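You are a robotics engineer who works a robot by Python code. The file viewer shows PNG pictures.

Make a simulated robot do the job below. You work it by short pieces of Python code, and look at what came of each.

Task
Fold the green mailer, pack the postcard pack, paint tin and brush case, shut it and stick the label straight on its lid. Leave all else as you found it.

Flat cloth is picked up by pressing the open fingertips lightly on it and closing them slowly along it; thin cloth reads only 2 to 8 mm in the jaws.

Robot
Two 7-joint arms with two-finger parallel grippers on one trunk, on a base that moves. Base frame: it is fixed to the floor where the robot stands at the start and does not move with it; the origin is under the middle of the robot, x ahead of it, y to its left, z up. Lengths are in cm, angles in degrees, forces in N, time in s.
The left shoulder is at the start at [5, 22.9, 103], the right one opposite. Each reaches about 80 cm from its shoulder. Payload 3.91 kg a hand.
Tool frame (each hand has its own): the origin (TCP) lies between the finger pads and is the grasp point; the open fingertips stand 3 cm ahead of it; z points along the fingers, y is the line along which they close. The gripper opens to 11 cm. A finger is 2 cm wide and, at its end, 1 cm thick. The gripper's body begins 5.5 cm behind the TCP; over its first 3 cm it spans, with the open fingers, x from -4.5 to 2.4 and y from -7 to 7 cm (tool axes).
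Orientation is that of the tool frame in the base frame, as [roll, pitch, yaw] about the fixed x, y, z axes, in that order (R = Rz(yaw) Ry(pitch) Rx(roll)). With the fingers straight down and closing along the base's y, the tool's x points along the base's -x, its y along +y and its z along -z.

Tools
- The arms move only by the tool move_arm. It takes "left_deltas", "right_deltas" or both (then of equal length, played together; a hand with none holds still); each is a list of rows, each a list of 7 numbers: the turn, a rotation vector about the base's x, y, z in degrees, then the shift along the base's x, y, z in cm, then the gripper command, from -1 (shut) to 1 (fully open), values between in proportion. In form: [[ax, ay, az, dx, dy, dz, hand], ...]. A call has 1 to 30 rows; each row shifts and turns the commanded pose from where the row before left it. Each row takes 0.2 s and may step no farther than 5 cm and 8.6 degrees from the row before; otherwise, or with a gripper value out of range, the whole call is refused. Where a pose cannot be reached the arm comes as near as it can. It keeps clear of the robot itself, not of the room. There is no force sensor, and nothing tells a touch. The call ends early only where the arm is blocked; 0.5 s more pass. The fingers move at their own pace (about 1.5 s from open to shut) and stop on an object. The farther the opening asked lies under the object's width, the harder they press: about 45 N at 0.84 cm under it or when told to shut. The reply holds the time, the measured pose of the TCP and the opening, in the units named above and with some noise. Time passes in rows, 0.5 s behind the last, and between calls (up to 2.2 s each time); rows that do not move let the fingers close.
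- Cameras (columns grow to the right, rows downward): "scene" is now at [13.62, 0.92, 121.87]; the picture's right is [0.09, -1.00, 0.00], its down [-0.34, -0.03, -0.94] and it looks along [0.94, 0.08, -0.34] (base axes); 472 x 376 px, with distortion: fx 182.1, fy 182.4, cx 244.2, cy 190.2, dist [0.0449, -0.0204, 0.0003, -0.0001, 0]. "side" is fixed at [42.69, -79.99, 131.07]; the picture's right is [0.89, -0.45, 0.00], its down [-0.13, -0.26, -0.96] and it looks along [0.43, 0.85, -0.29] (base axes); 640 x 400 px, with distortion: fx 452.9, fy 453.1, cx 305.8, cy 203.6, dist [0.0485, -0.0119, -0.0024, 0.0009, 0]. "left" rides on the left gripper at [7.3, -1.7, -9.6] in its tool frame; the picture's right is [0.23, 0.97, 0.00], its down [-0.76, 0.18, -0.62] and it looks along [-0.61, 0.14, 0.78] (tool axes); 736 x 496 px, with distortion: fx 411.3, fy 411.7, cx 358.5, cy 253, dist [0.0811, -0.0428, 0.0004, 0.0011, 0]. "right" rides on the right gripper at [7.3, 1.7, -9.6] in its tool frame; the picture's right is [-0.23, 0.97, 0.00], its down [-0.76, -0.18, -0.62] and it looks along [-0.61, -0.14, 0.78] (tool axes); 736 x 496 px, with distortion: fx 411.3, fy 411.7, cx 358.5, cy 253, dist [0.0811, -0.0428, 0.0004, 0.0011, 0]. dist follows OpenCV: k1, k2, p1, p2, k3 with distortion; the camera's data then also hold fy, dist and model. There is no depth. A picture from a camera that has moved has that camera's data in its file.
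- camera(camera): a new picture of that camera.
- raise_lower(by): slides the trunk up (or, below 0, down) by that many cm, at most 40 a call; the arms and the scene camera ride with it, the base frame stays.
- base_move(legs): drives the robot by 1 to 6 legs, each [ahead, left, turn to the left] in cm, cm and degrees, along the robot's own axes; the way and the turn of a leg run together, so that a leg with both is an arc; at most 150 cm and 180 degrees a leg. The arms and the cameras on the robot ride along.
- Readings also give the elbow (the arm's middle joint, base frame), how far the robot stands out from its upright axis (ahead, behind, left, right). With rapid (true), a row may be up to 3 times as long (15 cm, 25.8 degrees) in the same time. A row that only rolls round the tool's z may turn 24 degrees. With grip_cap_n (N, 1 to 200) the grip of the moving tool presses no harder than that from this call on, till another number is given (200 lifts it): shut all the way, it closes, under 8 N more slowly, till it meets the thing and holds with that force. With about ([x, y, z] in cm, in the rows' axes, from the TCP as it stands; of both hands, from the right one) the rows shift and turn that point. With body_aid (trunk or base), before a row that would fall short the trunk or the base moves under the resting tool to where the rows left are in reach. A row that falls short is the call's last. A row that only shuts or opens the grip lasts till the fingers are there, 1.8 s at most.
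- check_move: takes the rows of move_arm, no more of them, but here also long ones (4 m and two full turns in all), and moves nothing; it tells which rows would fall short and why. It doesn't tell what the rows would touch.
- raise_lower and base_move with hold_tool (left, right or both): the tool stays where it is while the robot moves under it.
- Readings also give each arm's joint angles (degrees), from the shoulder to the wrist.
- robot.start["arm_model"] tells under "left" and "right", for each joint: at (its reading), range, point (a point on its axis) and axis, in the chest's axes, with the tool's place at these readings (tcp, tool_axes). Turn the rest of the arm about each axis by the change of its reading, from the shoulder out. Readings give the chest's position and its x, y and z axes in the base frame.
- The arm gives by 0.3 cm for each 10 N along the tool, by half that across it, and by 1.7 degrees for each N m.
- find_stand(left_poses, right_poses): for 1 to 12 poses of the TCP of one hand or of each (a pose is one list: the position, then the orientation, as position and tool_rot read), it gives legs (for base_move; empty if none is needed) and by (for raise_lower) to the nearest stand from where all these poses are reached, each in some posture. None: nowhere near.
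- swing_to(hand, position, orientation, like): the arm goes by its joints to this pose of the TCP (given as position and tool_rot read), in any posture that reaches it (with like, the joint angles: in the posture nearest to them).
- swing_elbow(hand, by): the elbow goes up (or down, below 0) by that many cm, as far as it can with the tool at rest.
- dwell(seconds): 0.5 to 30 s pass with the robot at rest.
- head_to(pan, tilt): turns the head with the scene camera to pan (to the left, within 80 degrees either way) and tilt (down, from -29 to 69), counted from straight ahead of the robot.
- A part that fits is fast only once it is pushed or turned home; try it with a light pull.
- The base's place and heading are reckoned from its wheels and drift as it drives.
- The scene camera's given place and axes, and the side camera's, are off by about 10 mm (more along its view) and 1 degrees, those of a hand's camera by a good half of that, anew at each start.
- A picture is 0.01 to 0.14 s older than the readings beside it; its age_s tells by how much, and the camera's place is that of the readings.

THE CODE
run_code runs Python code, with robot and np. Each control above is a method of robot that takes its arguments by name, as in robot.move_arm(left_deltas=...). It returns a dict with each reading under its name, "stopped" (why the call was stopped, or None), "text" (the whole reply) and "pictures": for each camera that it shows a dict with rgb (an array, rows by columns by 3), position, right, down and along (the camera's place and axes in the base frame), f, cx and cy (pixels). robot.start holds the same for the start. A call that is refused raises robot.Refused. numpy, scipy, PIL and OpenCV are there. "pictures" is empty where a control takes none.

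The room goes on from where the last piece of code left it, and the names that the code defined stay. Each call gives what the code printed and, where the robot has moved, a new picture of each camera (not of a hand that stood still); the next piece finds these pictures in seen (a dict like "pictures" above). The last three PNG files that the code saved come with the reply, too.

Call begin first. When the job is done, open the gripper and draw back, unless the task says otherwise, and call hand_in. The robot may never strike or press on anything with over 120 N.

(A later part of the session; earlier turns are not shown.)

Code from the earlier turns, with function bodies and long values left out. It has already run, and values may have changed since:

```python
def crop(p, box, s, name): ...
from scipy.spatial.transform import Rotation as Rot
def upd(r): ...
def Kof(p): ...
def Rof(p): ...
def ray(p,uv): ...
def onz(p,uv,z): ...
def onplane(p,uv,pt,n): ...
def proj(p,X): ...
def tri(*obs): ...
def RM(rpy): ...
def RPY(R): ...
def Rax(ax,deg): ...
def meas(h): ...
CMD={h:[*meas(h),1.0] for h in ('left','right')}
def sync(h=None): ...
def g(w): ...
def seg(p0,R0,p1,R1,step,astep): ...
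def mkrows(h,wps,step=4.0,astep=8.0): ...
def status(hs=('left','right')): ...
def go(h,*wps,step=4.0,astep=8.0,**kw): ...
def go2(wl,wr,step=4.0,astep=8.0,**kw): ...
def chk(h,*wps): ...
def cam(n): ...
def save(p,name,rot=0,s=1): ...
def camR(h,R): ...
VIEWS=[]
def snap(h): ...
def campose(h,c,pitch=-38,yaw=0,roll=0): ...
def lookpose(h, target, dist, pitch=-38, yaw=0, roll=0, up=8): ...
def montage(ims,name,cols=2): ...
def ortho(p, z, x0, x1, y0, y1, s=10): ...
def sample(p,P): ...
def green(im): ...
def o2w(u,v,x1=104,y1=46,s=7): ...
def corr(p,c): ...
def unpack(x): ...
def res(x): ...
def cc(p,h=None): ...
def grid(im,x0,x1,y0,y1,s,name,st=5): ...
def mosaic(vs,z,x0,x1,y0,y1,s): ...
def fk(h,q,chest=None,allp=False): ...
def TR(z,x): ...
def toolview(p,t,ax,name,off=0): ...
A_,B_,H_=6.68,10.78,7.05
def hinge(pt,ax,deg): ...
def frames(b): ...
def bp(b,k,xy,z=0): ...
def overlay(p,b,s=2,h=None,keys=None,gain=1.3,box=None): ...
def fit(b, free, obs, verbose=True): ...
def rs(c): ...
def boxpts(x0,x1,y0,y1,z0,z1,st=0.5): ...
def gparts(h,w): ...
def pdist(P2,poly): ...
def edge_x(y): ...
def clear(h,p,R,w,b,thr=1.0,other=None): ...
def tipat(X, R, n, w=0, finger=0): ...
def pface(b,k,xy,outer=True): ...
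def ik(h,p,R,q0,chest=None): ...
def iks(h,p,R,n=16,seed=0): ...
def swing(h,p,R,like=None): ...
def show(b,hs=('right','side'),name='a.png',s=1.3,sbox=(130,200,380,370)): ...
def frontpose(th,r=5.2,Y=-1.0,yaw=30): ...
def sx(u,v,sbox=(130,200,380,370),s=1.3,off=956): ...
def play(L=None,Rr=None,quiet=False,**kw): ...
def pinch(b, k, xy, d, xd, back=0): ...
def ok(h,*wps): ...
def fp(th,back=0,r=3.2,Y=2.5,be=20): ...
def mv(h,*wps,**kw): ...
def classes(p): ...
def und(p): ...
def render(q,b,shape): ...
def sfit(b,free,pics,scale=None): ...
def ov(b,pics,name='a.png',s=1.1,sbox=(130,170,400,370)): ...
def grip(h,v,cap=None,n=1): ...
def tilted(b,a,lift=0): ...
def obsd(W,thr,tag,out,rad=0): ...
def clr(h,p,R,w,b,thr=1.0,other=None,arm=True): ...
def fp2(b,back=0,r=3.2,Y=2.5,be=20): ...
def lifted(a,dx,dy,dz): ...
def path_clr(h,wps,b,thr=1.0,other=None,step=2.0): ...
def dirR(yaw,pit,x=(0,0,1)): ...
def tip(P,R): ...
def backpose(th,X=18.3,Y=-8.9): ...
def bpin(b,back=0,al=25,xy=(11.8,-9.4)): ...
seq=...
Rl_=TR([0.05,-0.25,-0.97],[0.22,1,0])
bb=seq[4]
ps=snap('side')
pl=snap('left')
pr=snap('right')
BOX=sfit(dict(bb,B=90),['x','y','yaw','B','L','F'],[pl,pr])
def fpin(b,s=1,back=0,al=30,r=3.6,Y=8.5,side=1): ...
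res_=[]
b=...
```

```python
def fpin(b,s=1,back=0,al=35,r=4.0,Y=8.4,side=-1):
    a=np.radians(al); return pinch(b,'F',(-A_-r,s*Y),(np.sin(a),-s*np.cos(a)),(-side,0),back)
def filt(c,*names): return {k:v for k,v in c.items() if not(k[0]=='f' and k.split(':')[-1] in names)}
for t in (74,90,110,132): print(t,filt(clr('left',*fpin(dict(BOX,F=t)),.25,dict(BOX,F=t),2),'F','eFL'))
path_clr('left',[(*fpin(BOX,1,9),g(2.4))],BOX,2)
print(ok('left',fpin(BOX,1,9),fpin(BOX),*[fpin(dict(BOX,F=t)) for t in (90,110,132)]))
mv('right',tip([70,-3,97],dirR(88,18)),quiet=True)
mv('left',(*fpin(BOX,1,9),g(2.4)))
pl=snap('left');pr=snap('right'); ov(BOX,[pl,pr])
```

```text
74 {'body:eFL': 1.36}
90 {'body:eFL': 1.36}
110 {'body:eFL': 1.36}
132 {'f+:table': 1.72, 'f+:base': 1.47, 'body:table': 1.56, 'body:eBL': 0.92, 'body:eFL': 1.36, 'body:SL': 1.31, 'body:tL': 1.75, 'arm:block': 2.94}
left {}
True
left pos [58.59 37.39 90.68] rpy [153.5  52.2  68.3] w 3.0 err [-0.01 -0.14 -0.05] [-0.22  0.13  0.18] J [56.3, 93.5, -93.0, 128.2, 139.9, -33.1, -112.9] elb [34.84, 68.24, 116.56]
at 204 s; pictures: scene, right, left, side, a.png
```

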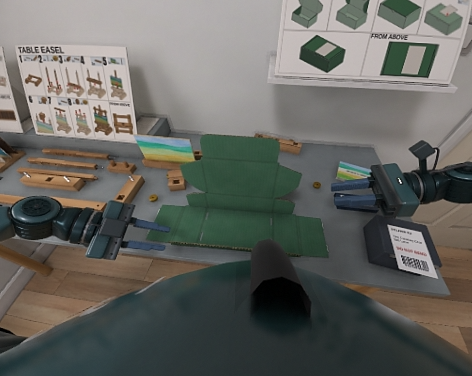

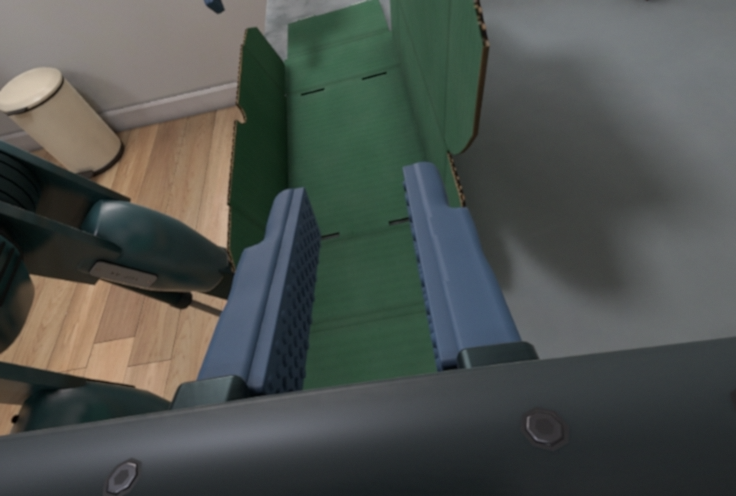

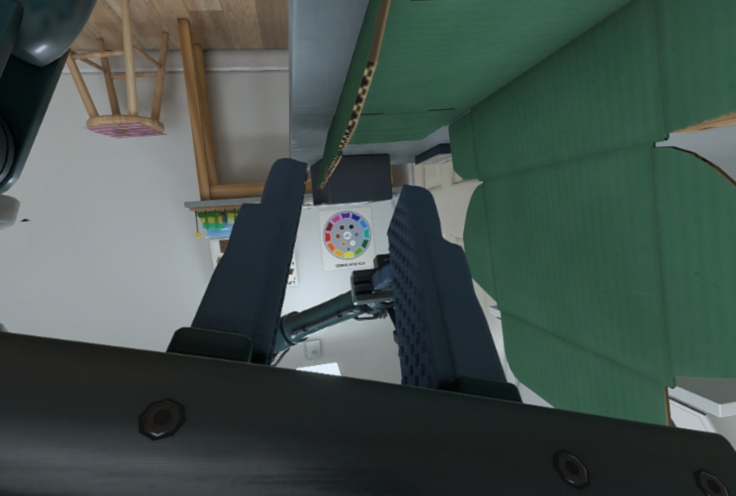

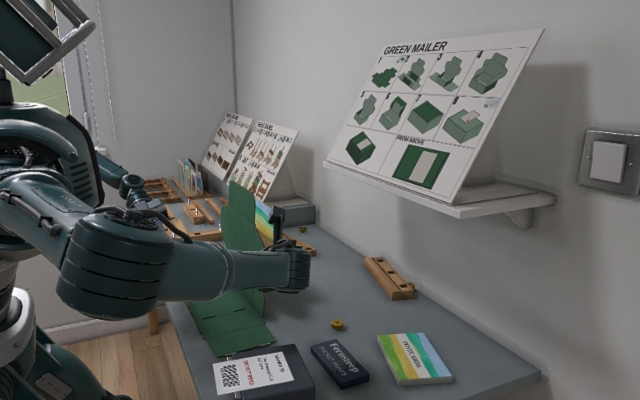

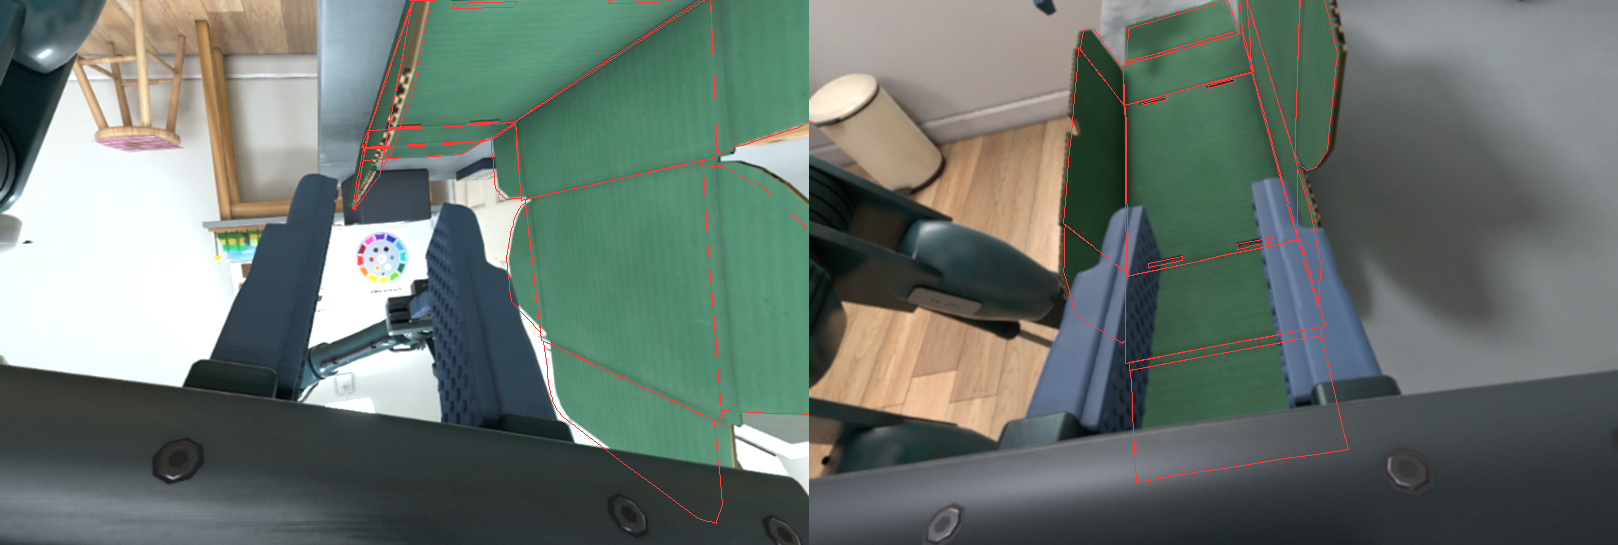

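```python
mv('left',fpin(BOX),step=1.5,quiet=True); grip('left',-1,45,2)
mv('left',*[fpin(dict(BOX,F=t)) for t in (82,90,98,106,114,120,126,131.5)],astep=5)
pr=snap('right'); ps=snap('side'); ov(dict(BOX,F=131.5),[pr,ps],'b.png')
mv('left',*[fpin(dict(BOX,F=t)) for t in (124,116,108,100,95,90)],astep=5)
BOX['F']=90
pl=snap('left');pr=snap('right'); b=sfit(BOX,['x','y','yaw','B','L','F'],[pl,pr]); ov(b,[pl,pr])
```

```text
left width 0.28
left pos [65.16 30.12 84.63] rpy [-123.2   38.2  132.8] w 0.26 err [-0.17  0.01  0.08] [-0.13 -0.38 -0.02] J [63.7, 55.3, -98.4, 91.9, 146.0, -63.7, -64.5] elb [51.95, 61.54, 107.61]
left pos [61.37 30.19 86.18] rpy [179.8  55.1  89.6] w 0.26 err [-0.17  0.05  0.19] [-0.1  -0.11  0.21] J [62.6, 72.3, -99.9, 119.8, 127.6, -31.9, -83.6] elb [44.51, 66.24, 111.03]
{'x': 68.31, 'y': 19.79, 'yaw': 0.07, 'B': 85.33, 'L': -1.69, 'F': 90.4} cost 7.5
at 212 s; pictures: scene, left, side, b.png, a.png
```

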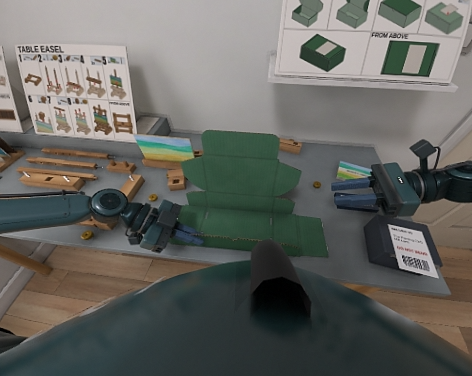

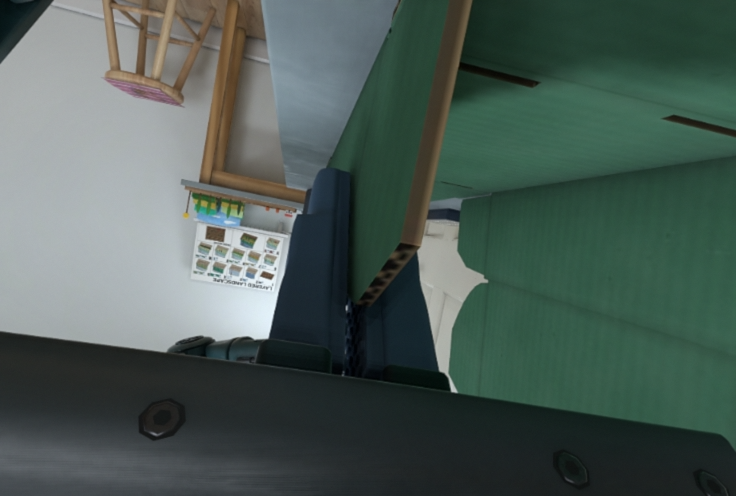

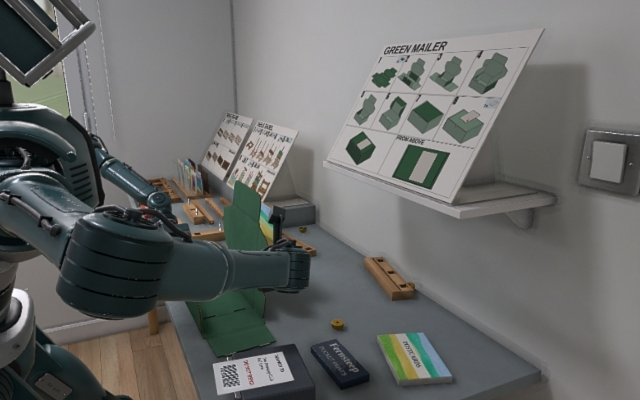

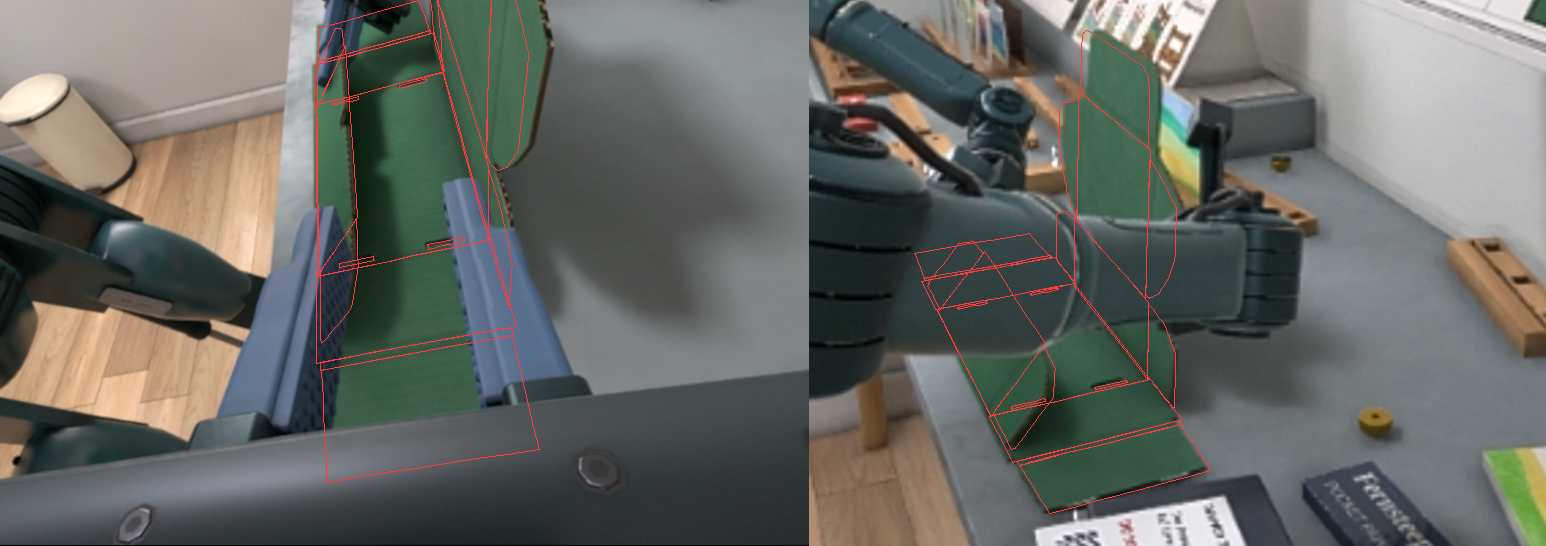

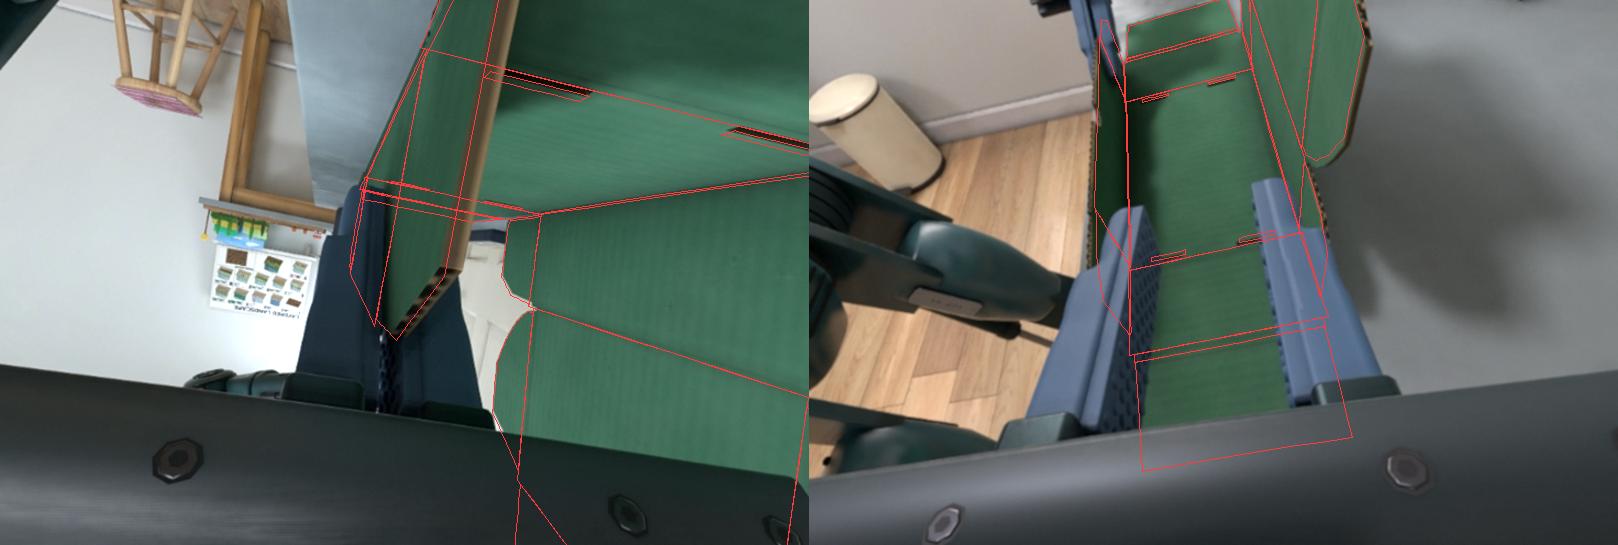

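```python
grip('left',g(3)); mv('left',fpin(BOX,1,9),step=2,quiet=True); mv('left',([64,47,102],Rl_,1),quiet=True)
pl=snap('left');pr=snap('right'); BOX=sfit(dict(BOX,B=85),['x','y','yaw','B','L','F'],[pl,pr])
bb=dict(BOX); mv('right',(*bpin(bb,10),g(3)),quiet=True); mv('right',bpin(bb),step=2,quiet=True); grip('right',-1,45,2)
print(filt(clr('right',*bpin(dict(bb,B=135)),.25,dict(bb,B=135),1.5),'B','L','eBR','wR'))
mv('right',*[bpin(dict(bb,B=t)) for t in (94,102,109,116,121,126,131,135)],astep=4)
b=sfit(dict(bb,B=135),['x','y','yaw','B','L'],[snap('left')])
mv('right',*[bpin(dict(bb,B=t)) for t in (128,120,112,104,97,91)],astep=5,quiet=True); grip('right',g(3))
mv('right',bpin(dict(bb,B=91),10),tip([68,-3,97],dirR(88,18)),step=2,quiet=True)
pl=snap('left');pr=snap('right'); BOX=sfit(dict(bb,B=90),['x','y','yaw','B','L','F'],[pl,pr]); ov(BOX,[pl,pr])
```

```text
left width 2.94
{'x': 68.29, 'y': 19.59, 'yaw': -0.62, 'B': 85.17, 'L': -2.05, 'F': 90.2} cost 5.4
right width 0.24
{'body:table': 0.83, 'body:eFR': 1.34, 'body:SR': 0.59, 'body:tR': 0.58, 'body:iR': 0.76, 'body:wR': 1.15, 'cam:wR': 1.38, 'body:disp': 1.19, 'arm:disp': 1.15}
right pos [70.21  7.43 85.05] rpy [113.3 -40.1 145.7] w 0.24 err [-0.11 -0.01  0.26] [-0.11  0.37 -0.02] J [41.2, 54.3, -80.7, 107.9, -30.1, 12.6, -148.9] elb [48.29, -32.58, 102.04]
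{'x': 68.64, 'y': 19.67, 'yaw': -0.74, 'B': 134.62, 'L': -0.37} cost 2.5
right width 3.01
{'x': 68.17, 'y': 19.58, 'yaw': -0.93, 'B': 92.48, 'L': -2.6, 'F': 89.39} cost 5.1
at 230 s; pictures: scene, right, left, side, a.png
```

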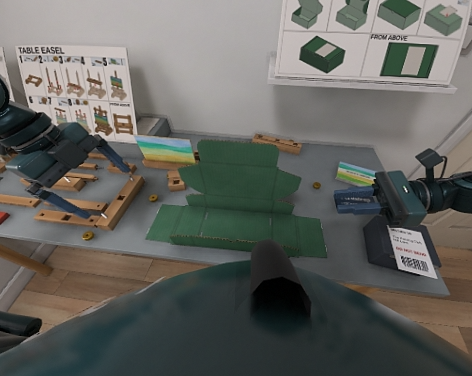

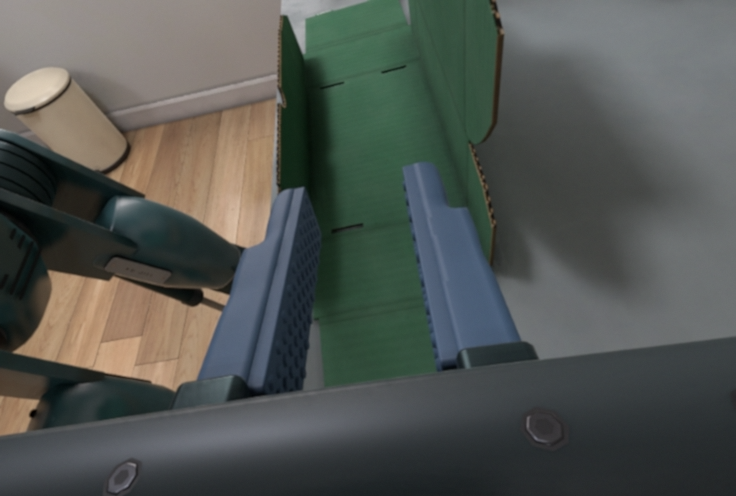

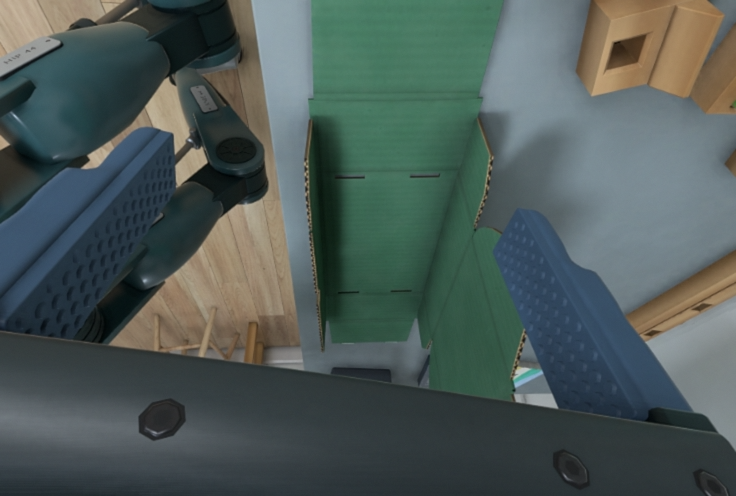

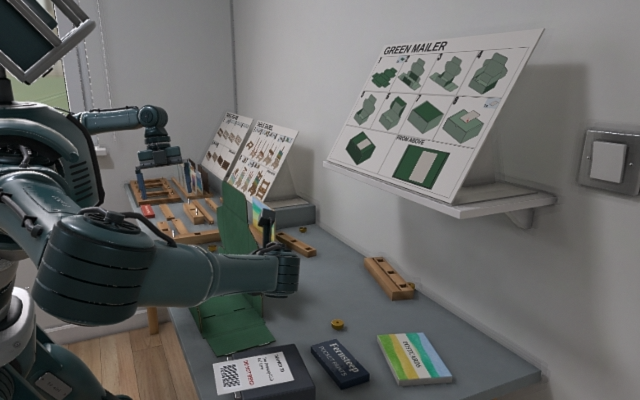

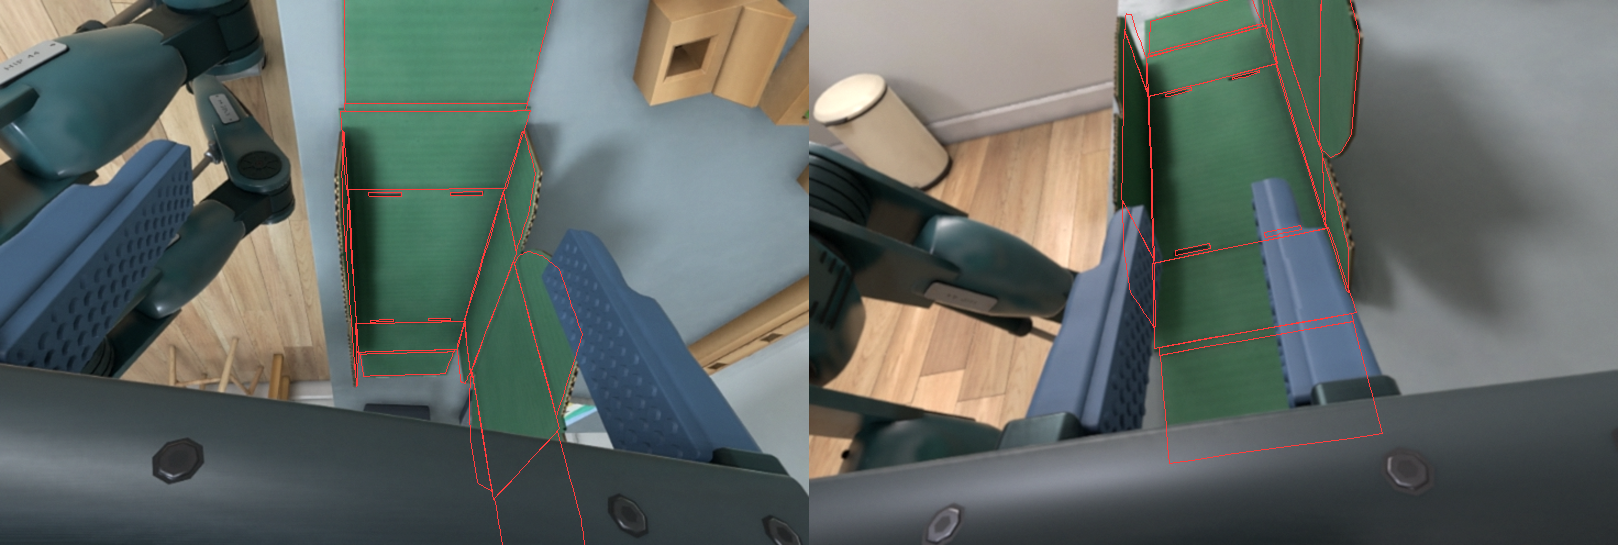

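```python
BOX.update(F=89.5,B=91.5,L=-1.5)
mv('left',(*fpin(BOX,1,9),g(3)),quiet=True); mv('left',fpin(BOX),step=2,quiet=True); grip('left',-1,45,2)
BOX['yaw']=0; BOX['F']=90; mv('left',fpin(BOX),quiet=True)
def earpose(k,e,rho=4.8,h=3.2,pit=48,b=None):
    s=1 if k[2]=='L' else -1; fb=1 if k[1]=='B' else -1
    b=dict(b or BOX); b[k]=e; P,n=pface(b,k,(fb*(A_+h),s*(10.52+rho)))
    if fb>0: az=np.interp(e,[0,50,135],[-4,0,38])
    else: az=np.interp(e,[0,60,135],[8,4,-8])
    R=dirR(-s*(90-az)+b['yaw'],pit); return tipat(P,R,n),R,b
for k in ('eBR','eFR'):
    for e in (-15,0,20,45,70,90,115,135):
        p,R,b=earpose(k,e,b=dict(BOX,eBR=93) if k=='eFR' else BOX); print(k,e,p,filt(clr('right',p,R,0,b,1.5,other=(*meas('left'),0)),k))
```

```text
left width 0.27
eBR -15 [77.31  2.98 86.14] {'hands': 25.6}
eBR 0 [76.07  2.21 85.6 ] {'hands': 25.7}
eBR 20 [74.41  1.91 85.09] {'cam:wR': 1.38, 'hands': 25.2}
eBR 45 [72.51  2.83 84.93] {'cam:wR': 0.75, 'hands': 23.6}
eBR 70 [70.86  4.41 84.88] {'cam:wR': 0.08, 'hands': 21.6}
eBR 90 [69.97  6.   84.87] {'cam:wR': 0.9, 'hands': 19.9}
eBR 115 [69.27  8.38 84.88] {'body:eFR': 0.39, 'hands': 17.7}
eBR 135 [69.16 10.45 84.91] {'body:F': 0.04, 'body:eFR': 0.39, 'hands': 15.9}
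eFR -15 [58.83  2.89 85.95] {'hands': 21.6}
eFR 0 [59.98  2.1  85.41] {'hands': 22.3}
eFR 20 [61.66  1.95 85.08] {'hands': 22.5}
eFR 45 [63.54  2.92 85.01] {'hands': 21.6}
eFR 70 [64.94  4.55 85.  ] {'hands': 20.1}
eFR 90 [66.27  6.17 85.  ] {'f+:eBR': 1.25, 'hands': 18.6}
eFR 115 [67.06  8.28 85.  ] {'f+:eBR': 0.34, 'f-:eBR': 1.44, 'hands': 16.8}
eFR 135 [66.36  9.78 85.01] {'f+:eBR': 0.6, 'hands': 15.2}
at 234 s; pictures: scene, left, side
```

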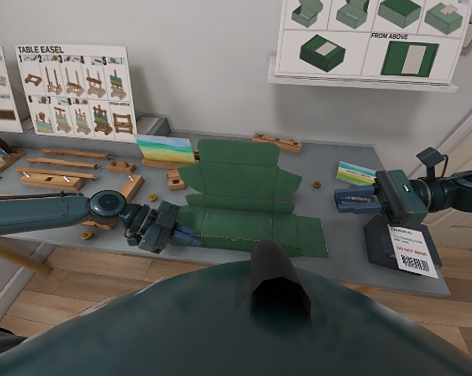

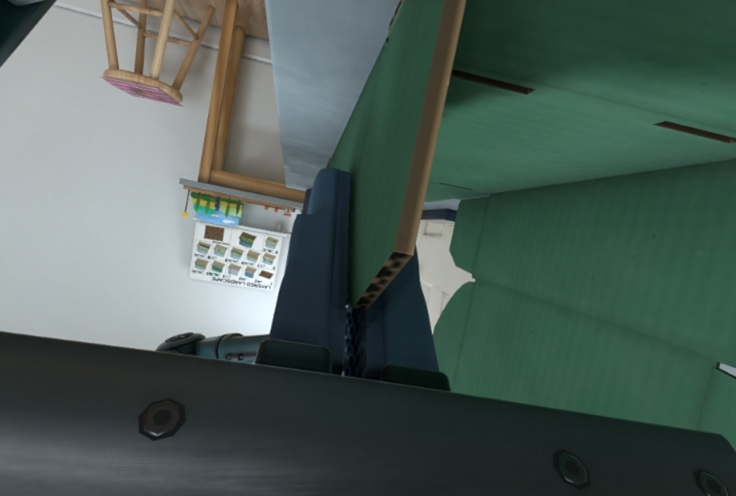

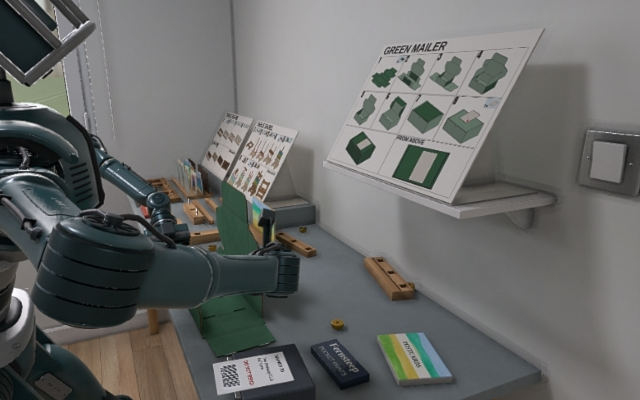

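```python
def earpose(k,e,rho=4.7,h=3.4,b=None):
    s=1 if k[2]=='L' else -1; fb=1 if k[1]=='B' else -1
    b=dict(b or BOX); b[k]=e; P,n=pface(b,k,(fb*(A_+h),s*(10.52+rho)))
    if fb>0: az=np.interp(e,[0,45,90,135],[-3,0,14,19]); pit=np.interp(e,[0,60,135],[36,36,42])
    else: az=np.interp(e,[0,60,135],[8,8,6]); pit=45
    R=dirR(-s*(90-az)+b['yaw'],pit); return tipat(P,R,n),R,b
for k in ('eBR','eFR'):
    for e in (-15,0,20,45,70,90,115,135):
        p,R,b=earpose(k,e,rho=4.7 if k=='eBR' else 4.3,b=dict(BOX,eBR=93) if k=='eFR' else BOX); print(k,e,filt(clr('right',p,R,0,b,1.5),k))
```

```text
eBR -15 {}
eBR 0 {}
eBR 20 {}
eBR 45 {}
eBR 70 {}
eBR 90 {'cam:wR': 1.32}
eBR 115 {'body:eFR': 0.46}
eBR 135 {'body:eFR': 0.63, 'body:wR': 0.63}
eFR -15 {}
eFR 0 {}
eFR 20 {}
eFR 45 {}
eFR 70 {}
eFR 90 {'f+:eBR': 1.3}
eFR 115 {'f+:eBR': 1.07}
eFR 135 {}
at 234 s; pictures: none, as the robot has not moved
```

```python
p,R,_=earpose('eBR',-15)
wps=[([70,-4,94],dirR(90,30),-1),(p+[0.5,-7,4],R),(p+[0.5,-4.5,0.5],R),(p,R)]
w=path_clr('right',wps,BOX,1.2)
mv('right',*wps,step=2.5,quiet=True)
mv('right',*[earpose('eBR',e)[:2] for e in (0,10,20,32,45,58,70,80,90)],step=1.0)
pl=snap('left');pr=snap('right'); ov(dict(BOX,eBR=90),[pl,pr],'b.png')
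mv('right',*[earpose('eBR',e)[:2] for e in (100,110,120,127,133)],step=1.0)
pl=snap('left');pr=snap('right'); ov(dict(BOX,eBR=133),[pl,pr],'c.png')
mv('right',*[earpose('eBR',e)[:2] for e in (120,105,90,75)],step=1.2,quiet=True)
mv('right',(CMD['right'][0]+[-1,-3,1],None),tip([67.5,2,95],dirR(90,35)),quiet=True)
pl=snap('left');pr=snap('right'); ov(dict(BOX,eBR=92),[pl,pr])
```

```text
right {}
right pos [71.26  4.73 85.19] rpy [177.1 -50.7  76.5] w 0.01 err [ 1.14 -1.08  0.59] [-1.31 -1.55 -1.76] J [92.2, 48.0, -133.0, 112.1, -34.6, 2.6, -76.5] elb [56.92, -30.71, 116.18]
right pos [70.6   7.98 85.69] rpy [176.2 -48.1  72.2] w 0.01 err [ 1.23 -1.74  0.89] [-0.85 -2.39 -1.85] J [100.5, 35.5, -142.8, 116.2, -26.0, -12.0, -71.5] elb [61.02, -25.23, 119.85]
at 246 s; pictures: scene, right, side, b.png, c.png, a.png
```

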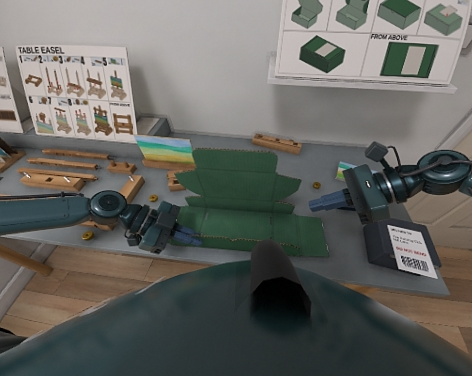

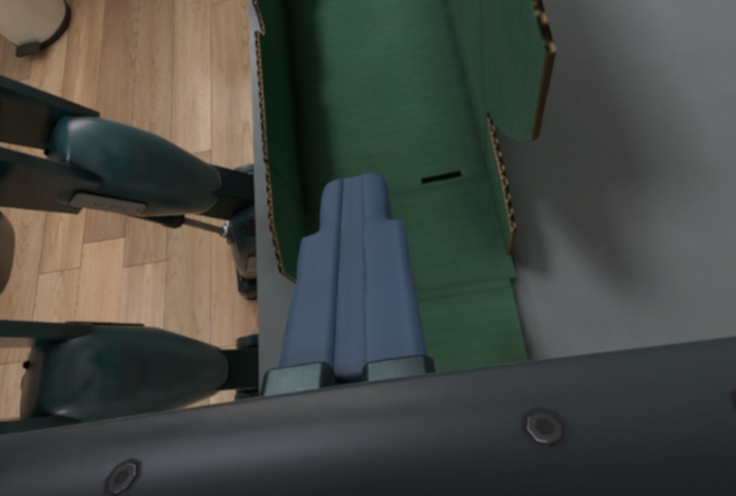

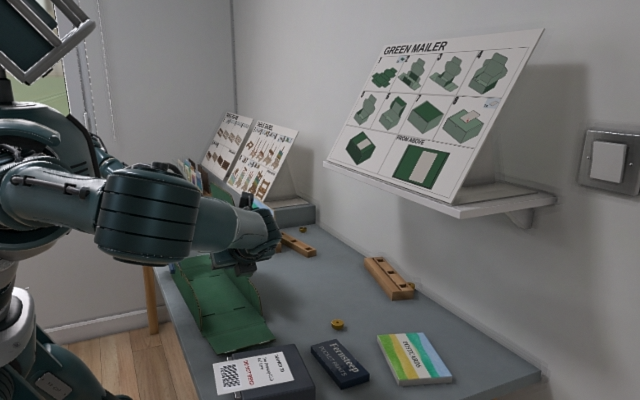

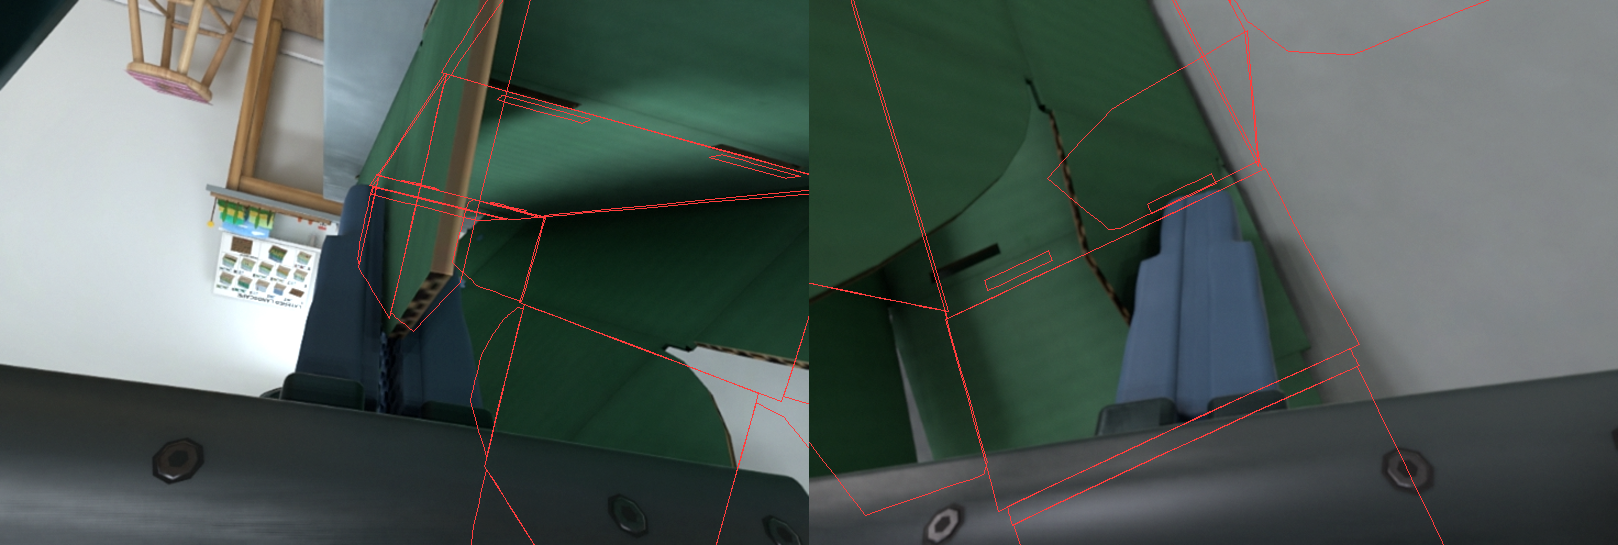

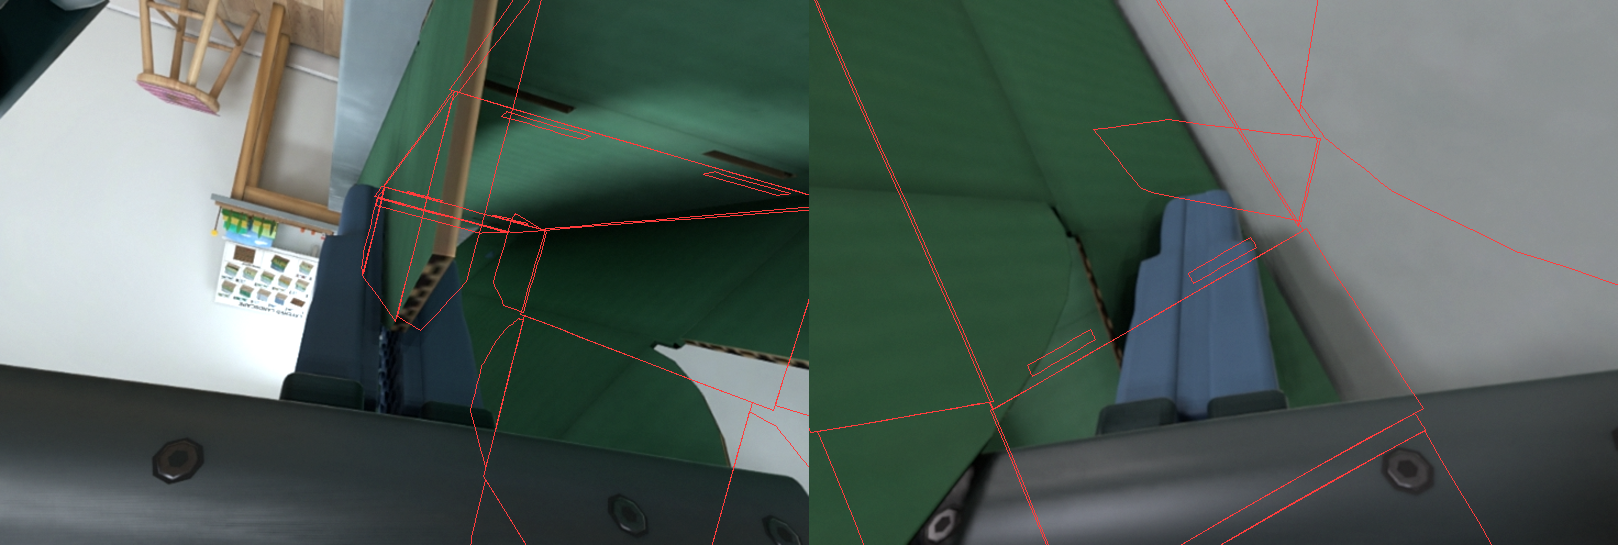

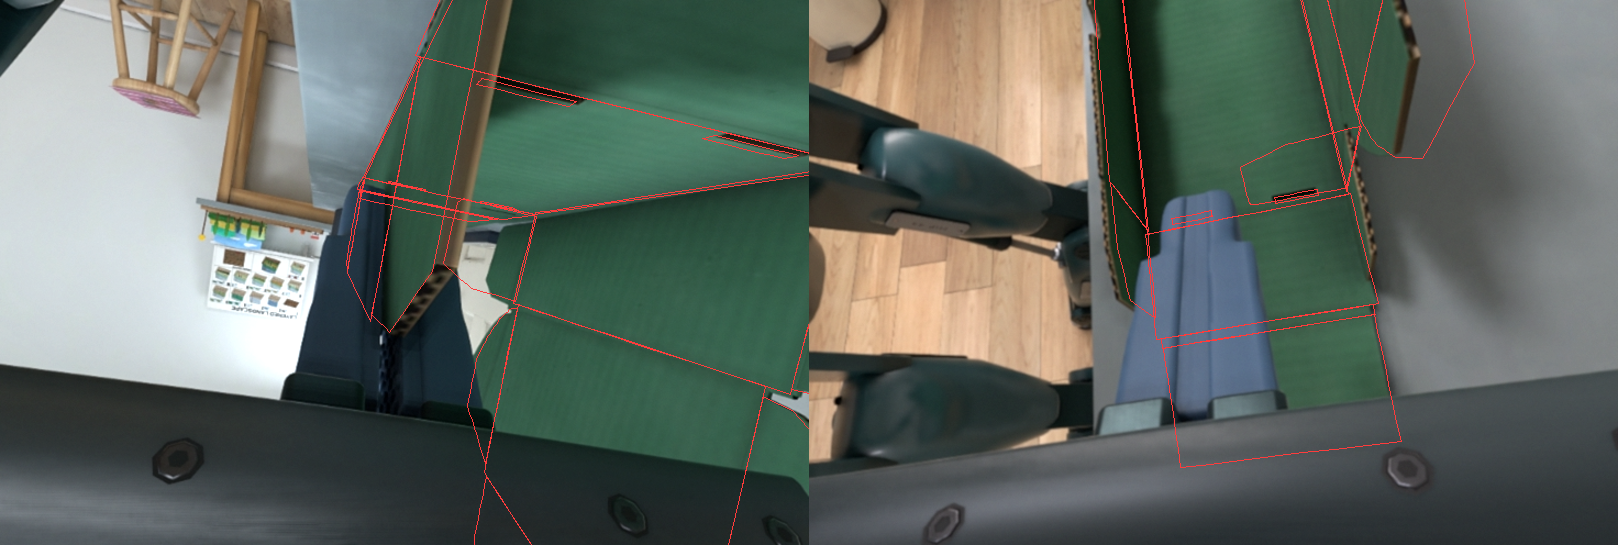

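```python
for v in [v for v in VIEWS if v['h']=='left'][-3:]:
    print(v['tp']-CMD['left'][0],Rot.from_matrix(v['tR']@CMD['left'][1].T).as_rotvec(degrees=True))
status()
pl=snap('left');pr=snap('right');ps=snap('side'); b=sfit(dict(BOX,B=100),['x','y','yaw','B','L','eBR','wR'],[pl,pr,ps]); ov(b,[pl,pr])
crop(pr,(420,60,620,300),4,'b.png')
```

```text
[-0.73  1.05  0.19] [-1.14  1.85 -0.52]
[-1.07  1.5  -0.03] [ 0.1   3.11 -0.92]
[-0.22  0.02  0.17] [ 0.1 -0.  -0.1]
left pos [61.27 30.45 86.16] rpy [180.   54.9  89.9] w 0.27 err [-0.22  0.02  0.17] [ 0.1 -0.  -0.1] J [61.7, 72.7, -99.8, 119.6, 127.9, -31.7, -84.6] elb [44.27, 66.58, 111.04]
right pos [67.19 -0.31 97.03] rpy [180.  -54.9  89.8] w 0.01 err [-0.31  0.15  0.31] [-0.1  0.  -0.2] J [103.6, 67.8, -123.9, 119.6, -37.5, 36.3, -77.4] elb [48.25, -36.53, 118.95]
{'x': 68.16, 'y': 20.08, 'yaw': -0.26, 'B': 96.16, 'L': 0.39, 'eBR': 2.9, 'wR': -3.19} cost 15.0
at 246 s; pictures: a.png, b.png
```

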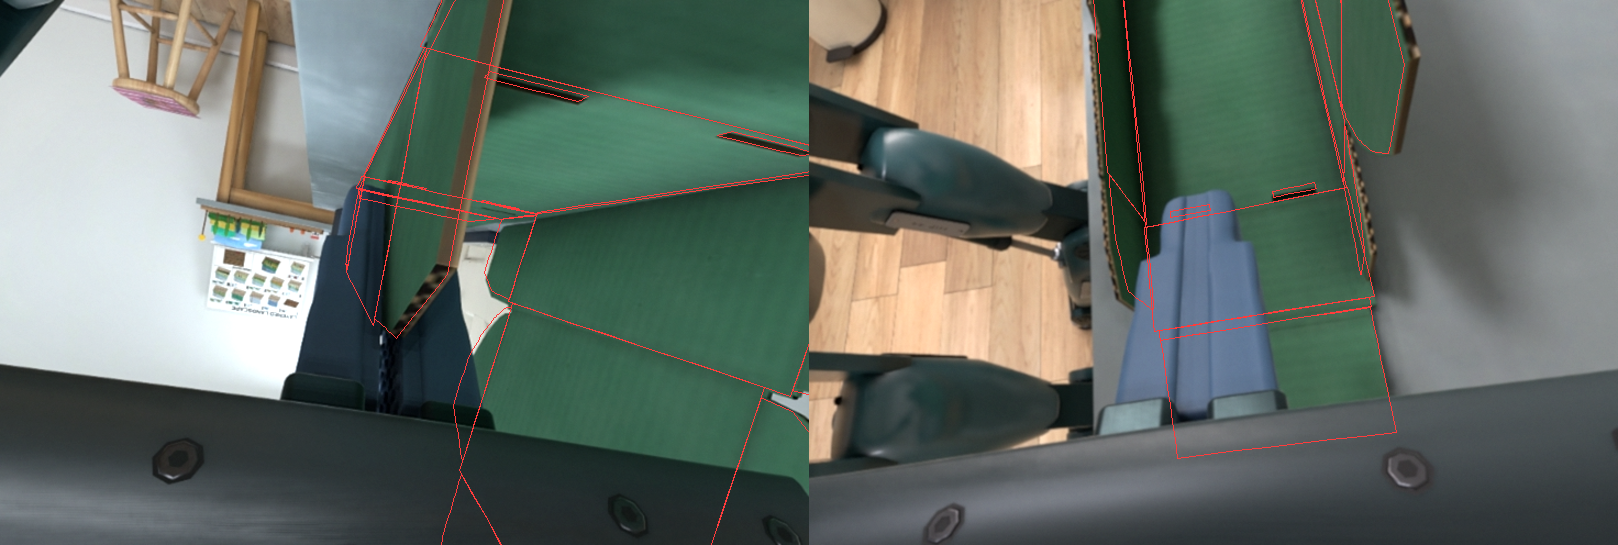

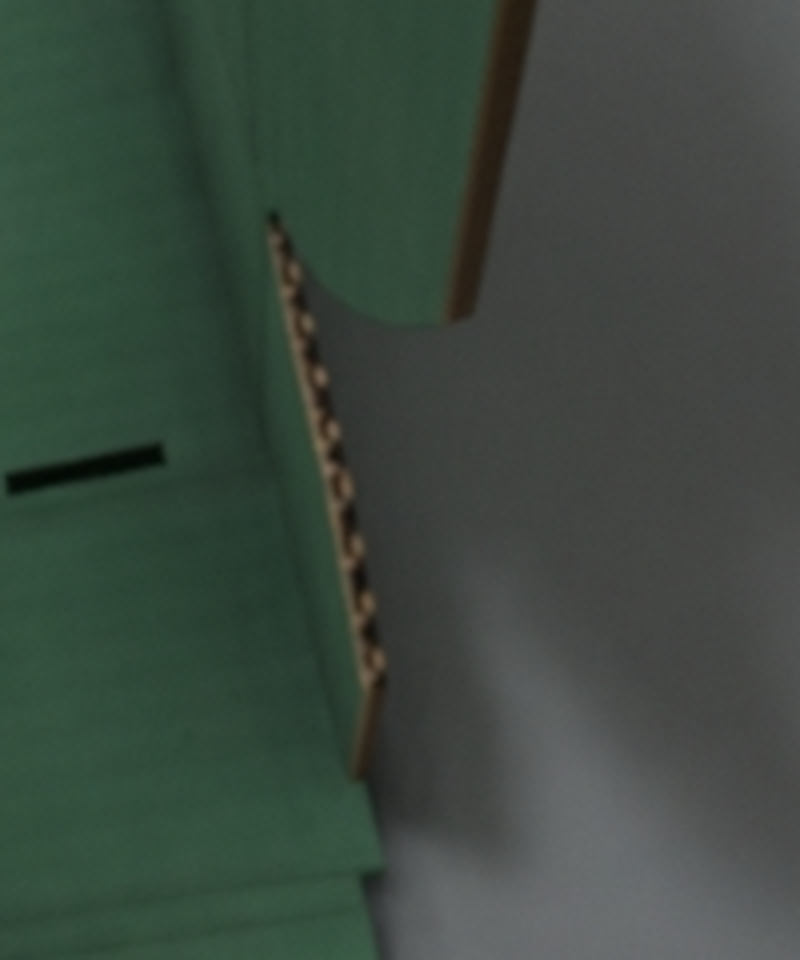

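```python
def err(h):
    p,R=meas(h); return p-CMD[h][0],Rot.from_matrix(R@CMD[h][1].T).as_rotvec(degrees=True)
def gmv(h,*wps,step=0.6,astep=3.0,lim=0.5,alim=1.3,log=False,base=None):
    if not ok(h,*wps): raise RuntimeError('not in reach, nothing moved')
    rows,_=mkrows(h,wps,step,astep); e0=base or {k:err(k) for k in('left','right')}; mx=[0,0]
    for i,r in enumerate(rows):
        play([r] if h=='left' else None,[r] if h=='right' else None,quiet=True)
        for k in('left','right'):
            e,a=err(k); de,da=np.linalg.norm(e-e0[k][0]),np.linalg.norm(a-e0[k][1]); mx=[max(mx[0],de),max(mx[1],da)]
            if log and k==h: print(i,CMD[h][0],e-e0[k][0],a-e0[k][1])
            if de>lim or da>alim:
                print('GUARD at row',i,'of',len(rows),k,e-e0[k][0],a-e0[k][1]); return False
    print('guarded ok, max dev',np.round(mx,2)); return True
BOX.update(B=96,L=0,y=19.75,F=88)
mv('left',fpin(BOX),quiet=True)
p,R,_=earpose('eFR',-18,rho=4.3)
wps=[([62,-2,95],R),(p+[-0.5,-2,7],R),(p,R)]
w=path_clr('right',wps,BOX,1.2)
mv('right',*wps,step=2.5)
good=gmv('right',*[earpose('eFR',e,rho=4.3)[:2] for e in (0,10,20,32,45,58,70)])
pl=snap('left');pr=snap('right'); ov(dict(BOX,eFR=70),[pl,pr])
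```

```text
right {}
right pos [58.73  3.75 86.17] rpy [-179.9  -44.9   82.1] w 0.01 err [0.12 0.23 0.14] [-0.09  0.08  0.17] J [83.6, 63.9, -124.4, 134.3, -115.7, 19.9, -8.7] elb [49.91, -35.81, 113.26]
GUARD at row 9 of 15 right [-0.53 -0.21  0.06] [ 0.08 -0.15  0.06]
at 255 s; pictures: scene, right, left, side, a.png
```

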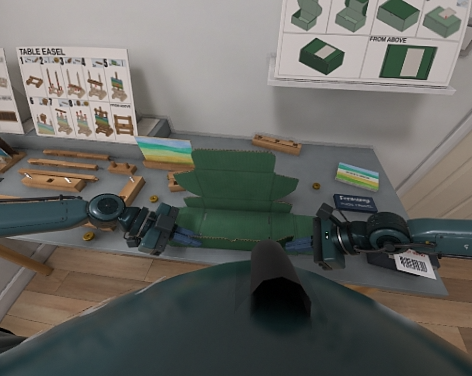

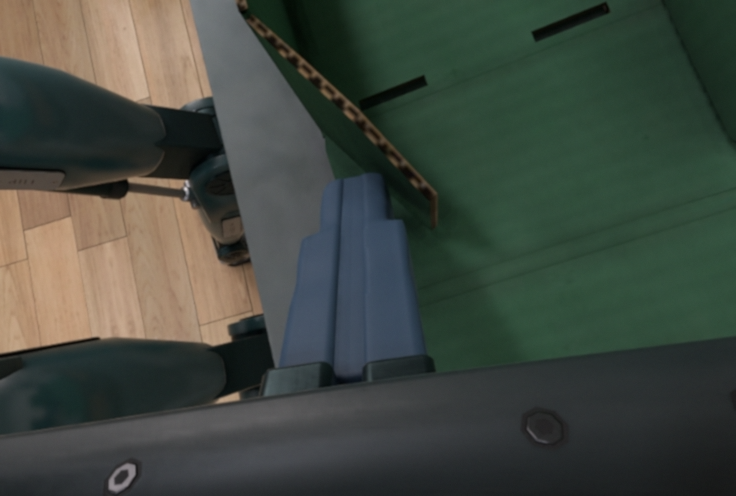

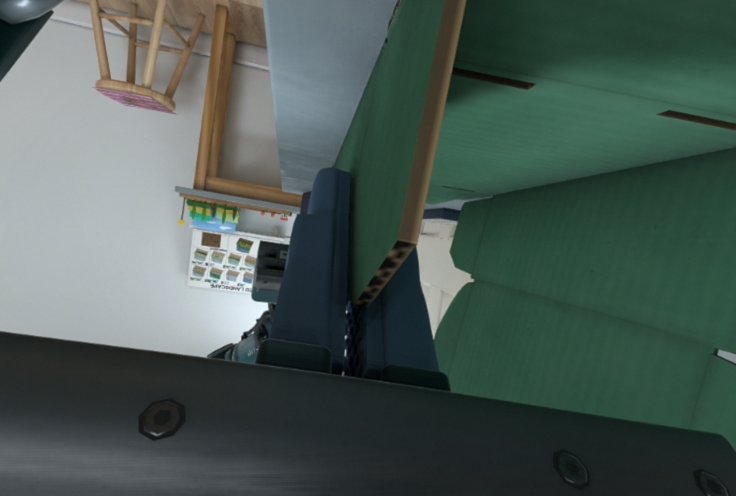

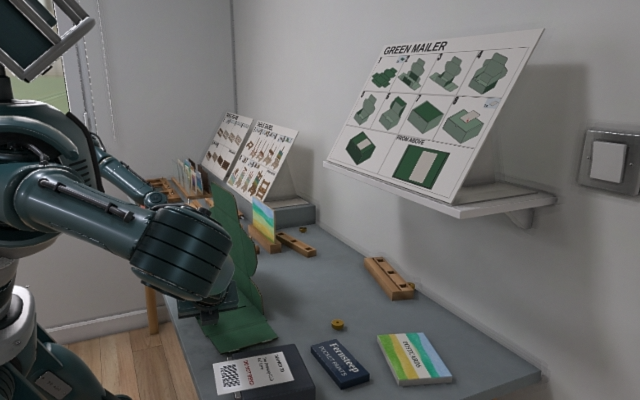

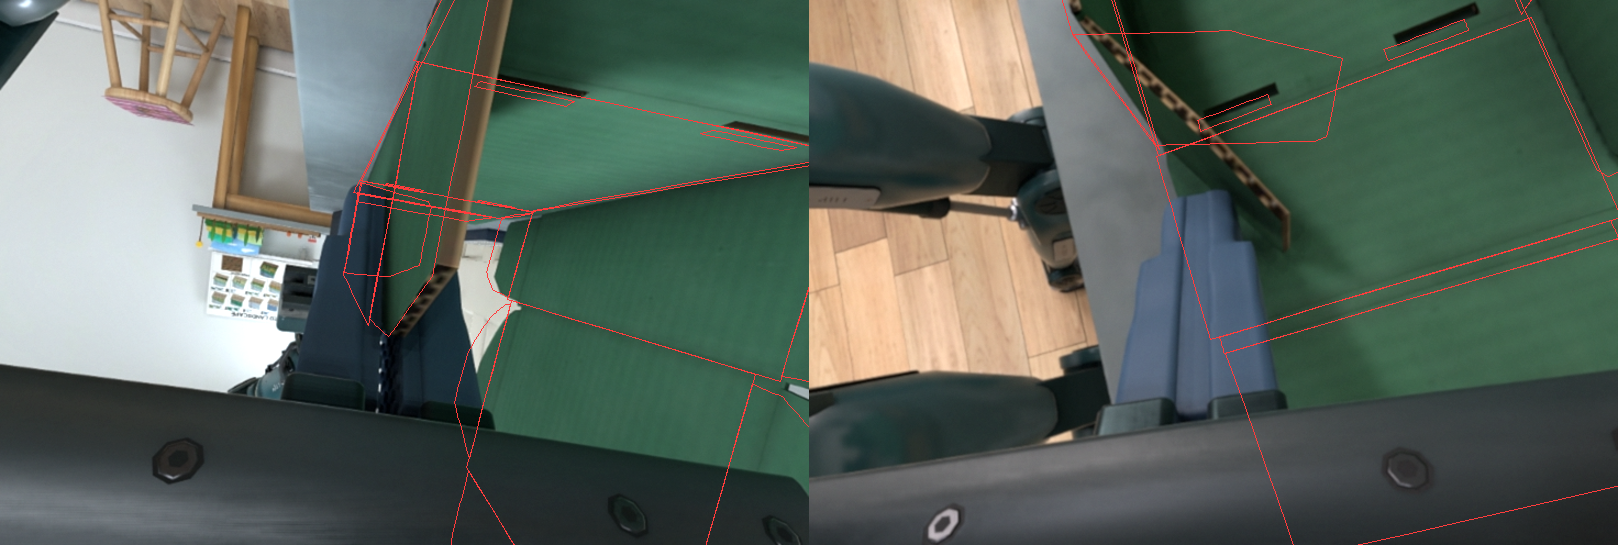

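```python
Z0={k:(np.zeros(3),np.zeros(3)) for k in('left','right')}
def gm(h,*wps,**kw):
    kw.setdefault('lim',0.65); kw.setdefault('alim',1.2); kw.setdefault('step',0.7)
    if not gmv(h,*wps,base=Z0,**kw): raise RuntimeError('guard')
gm('right',*[earpose('eFR',e,rho=4.3)[:2] for e in (45,58,70,80,90,100,110,120,127,133)])
pl=snap('left');pr=snap('right'); ov(dict(BOX,eFR=133),[pl,pr],'b.png')
mv('right',*[earpose('eFR',e,rho=4.3)[:2] for e in (120,105,90,75)],step=1.2,quiet=True)
mv('right',(CMD['right'][0]+[0,-2.5,1],None),tip([67.5,4,90],dirR(90,50)),quiet=True)
pl=snap('left');pr=snap('right'); ov(dict(BOX,eFR=90),[pl,pr])
```

```text
guarded ok, max dev [0.47 0.62]
at 267 s; pictures: scene, right, side, b.png, a.png
```

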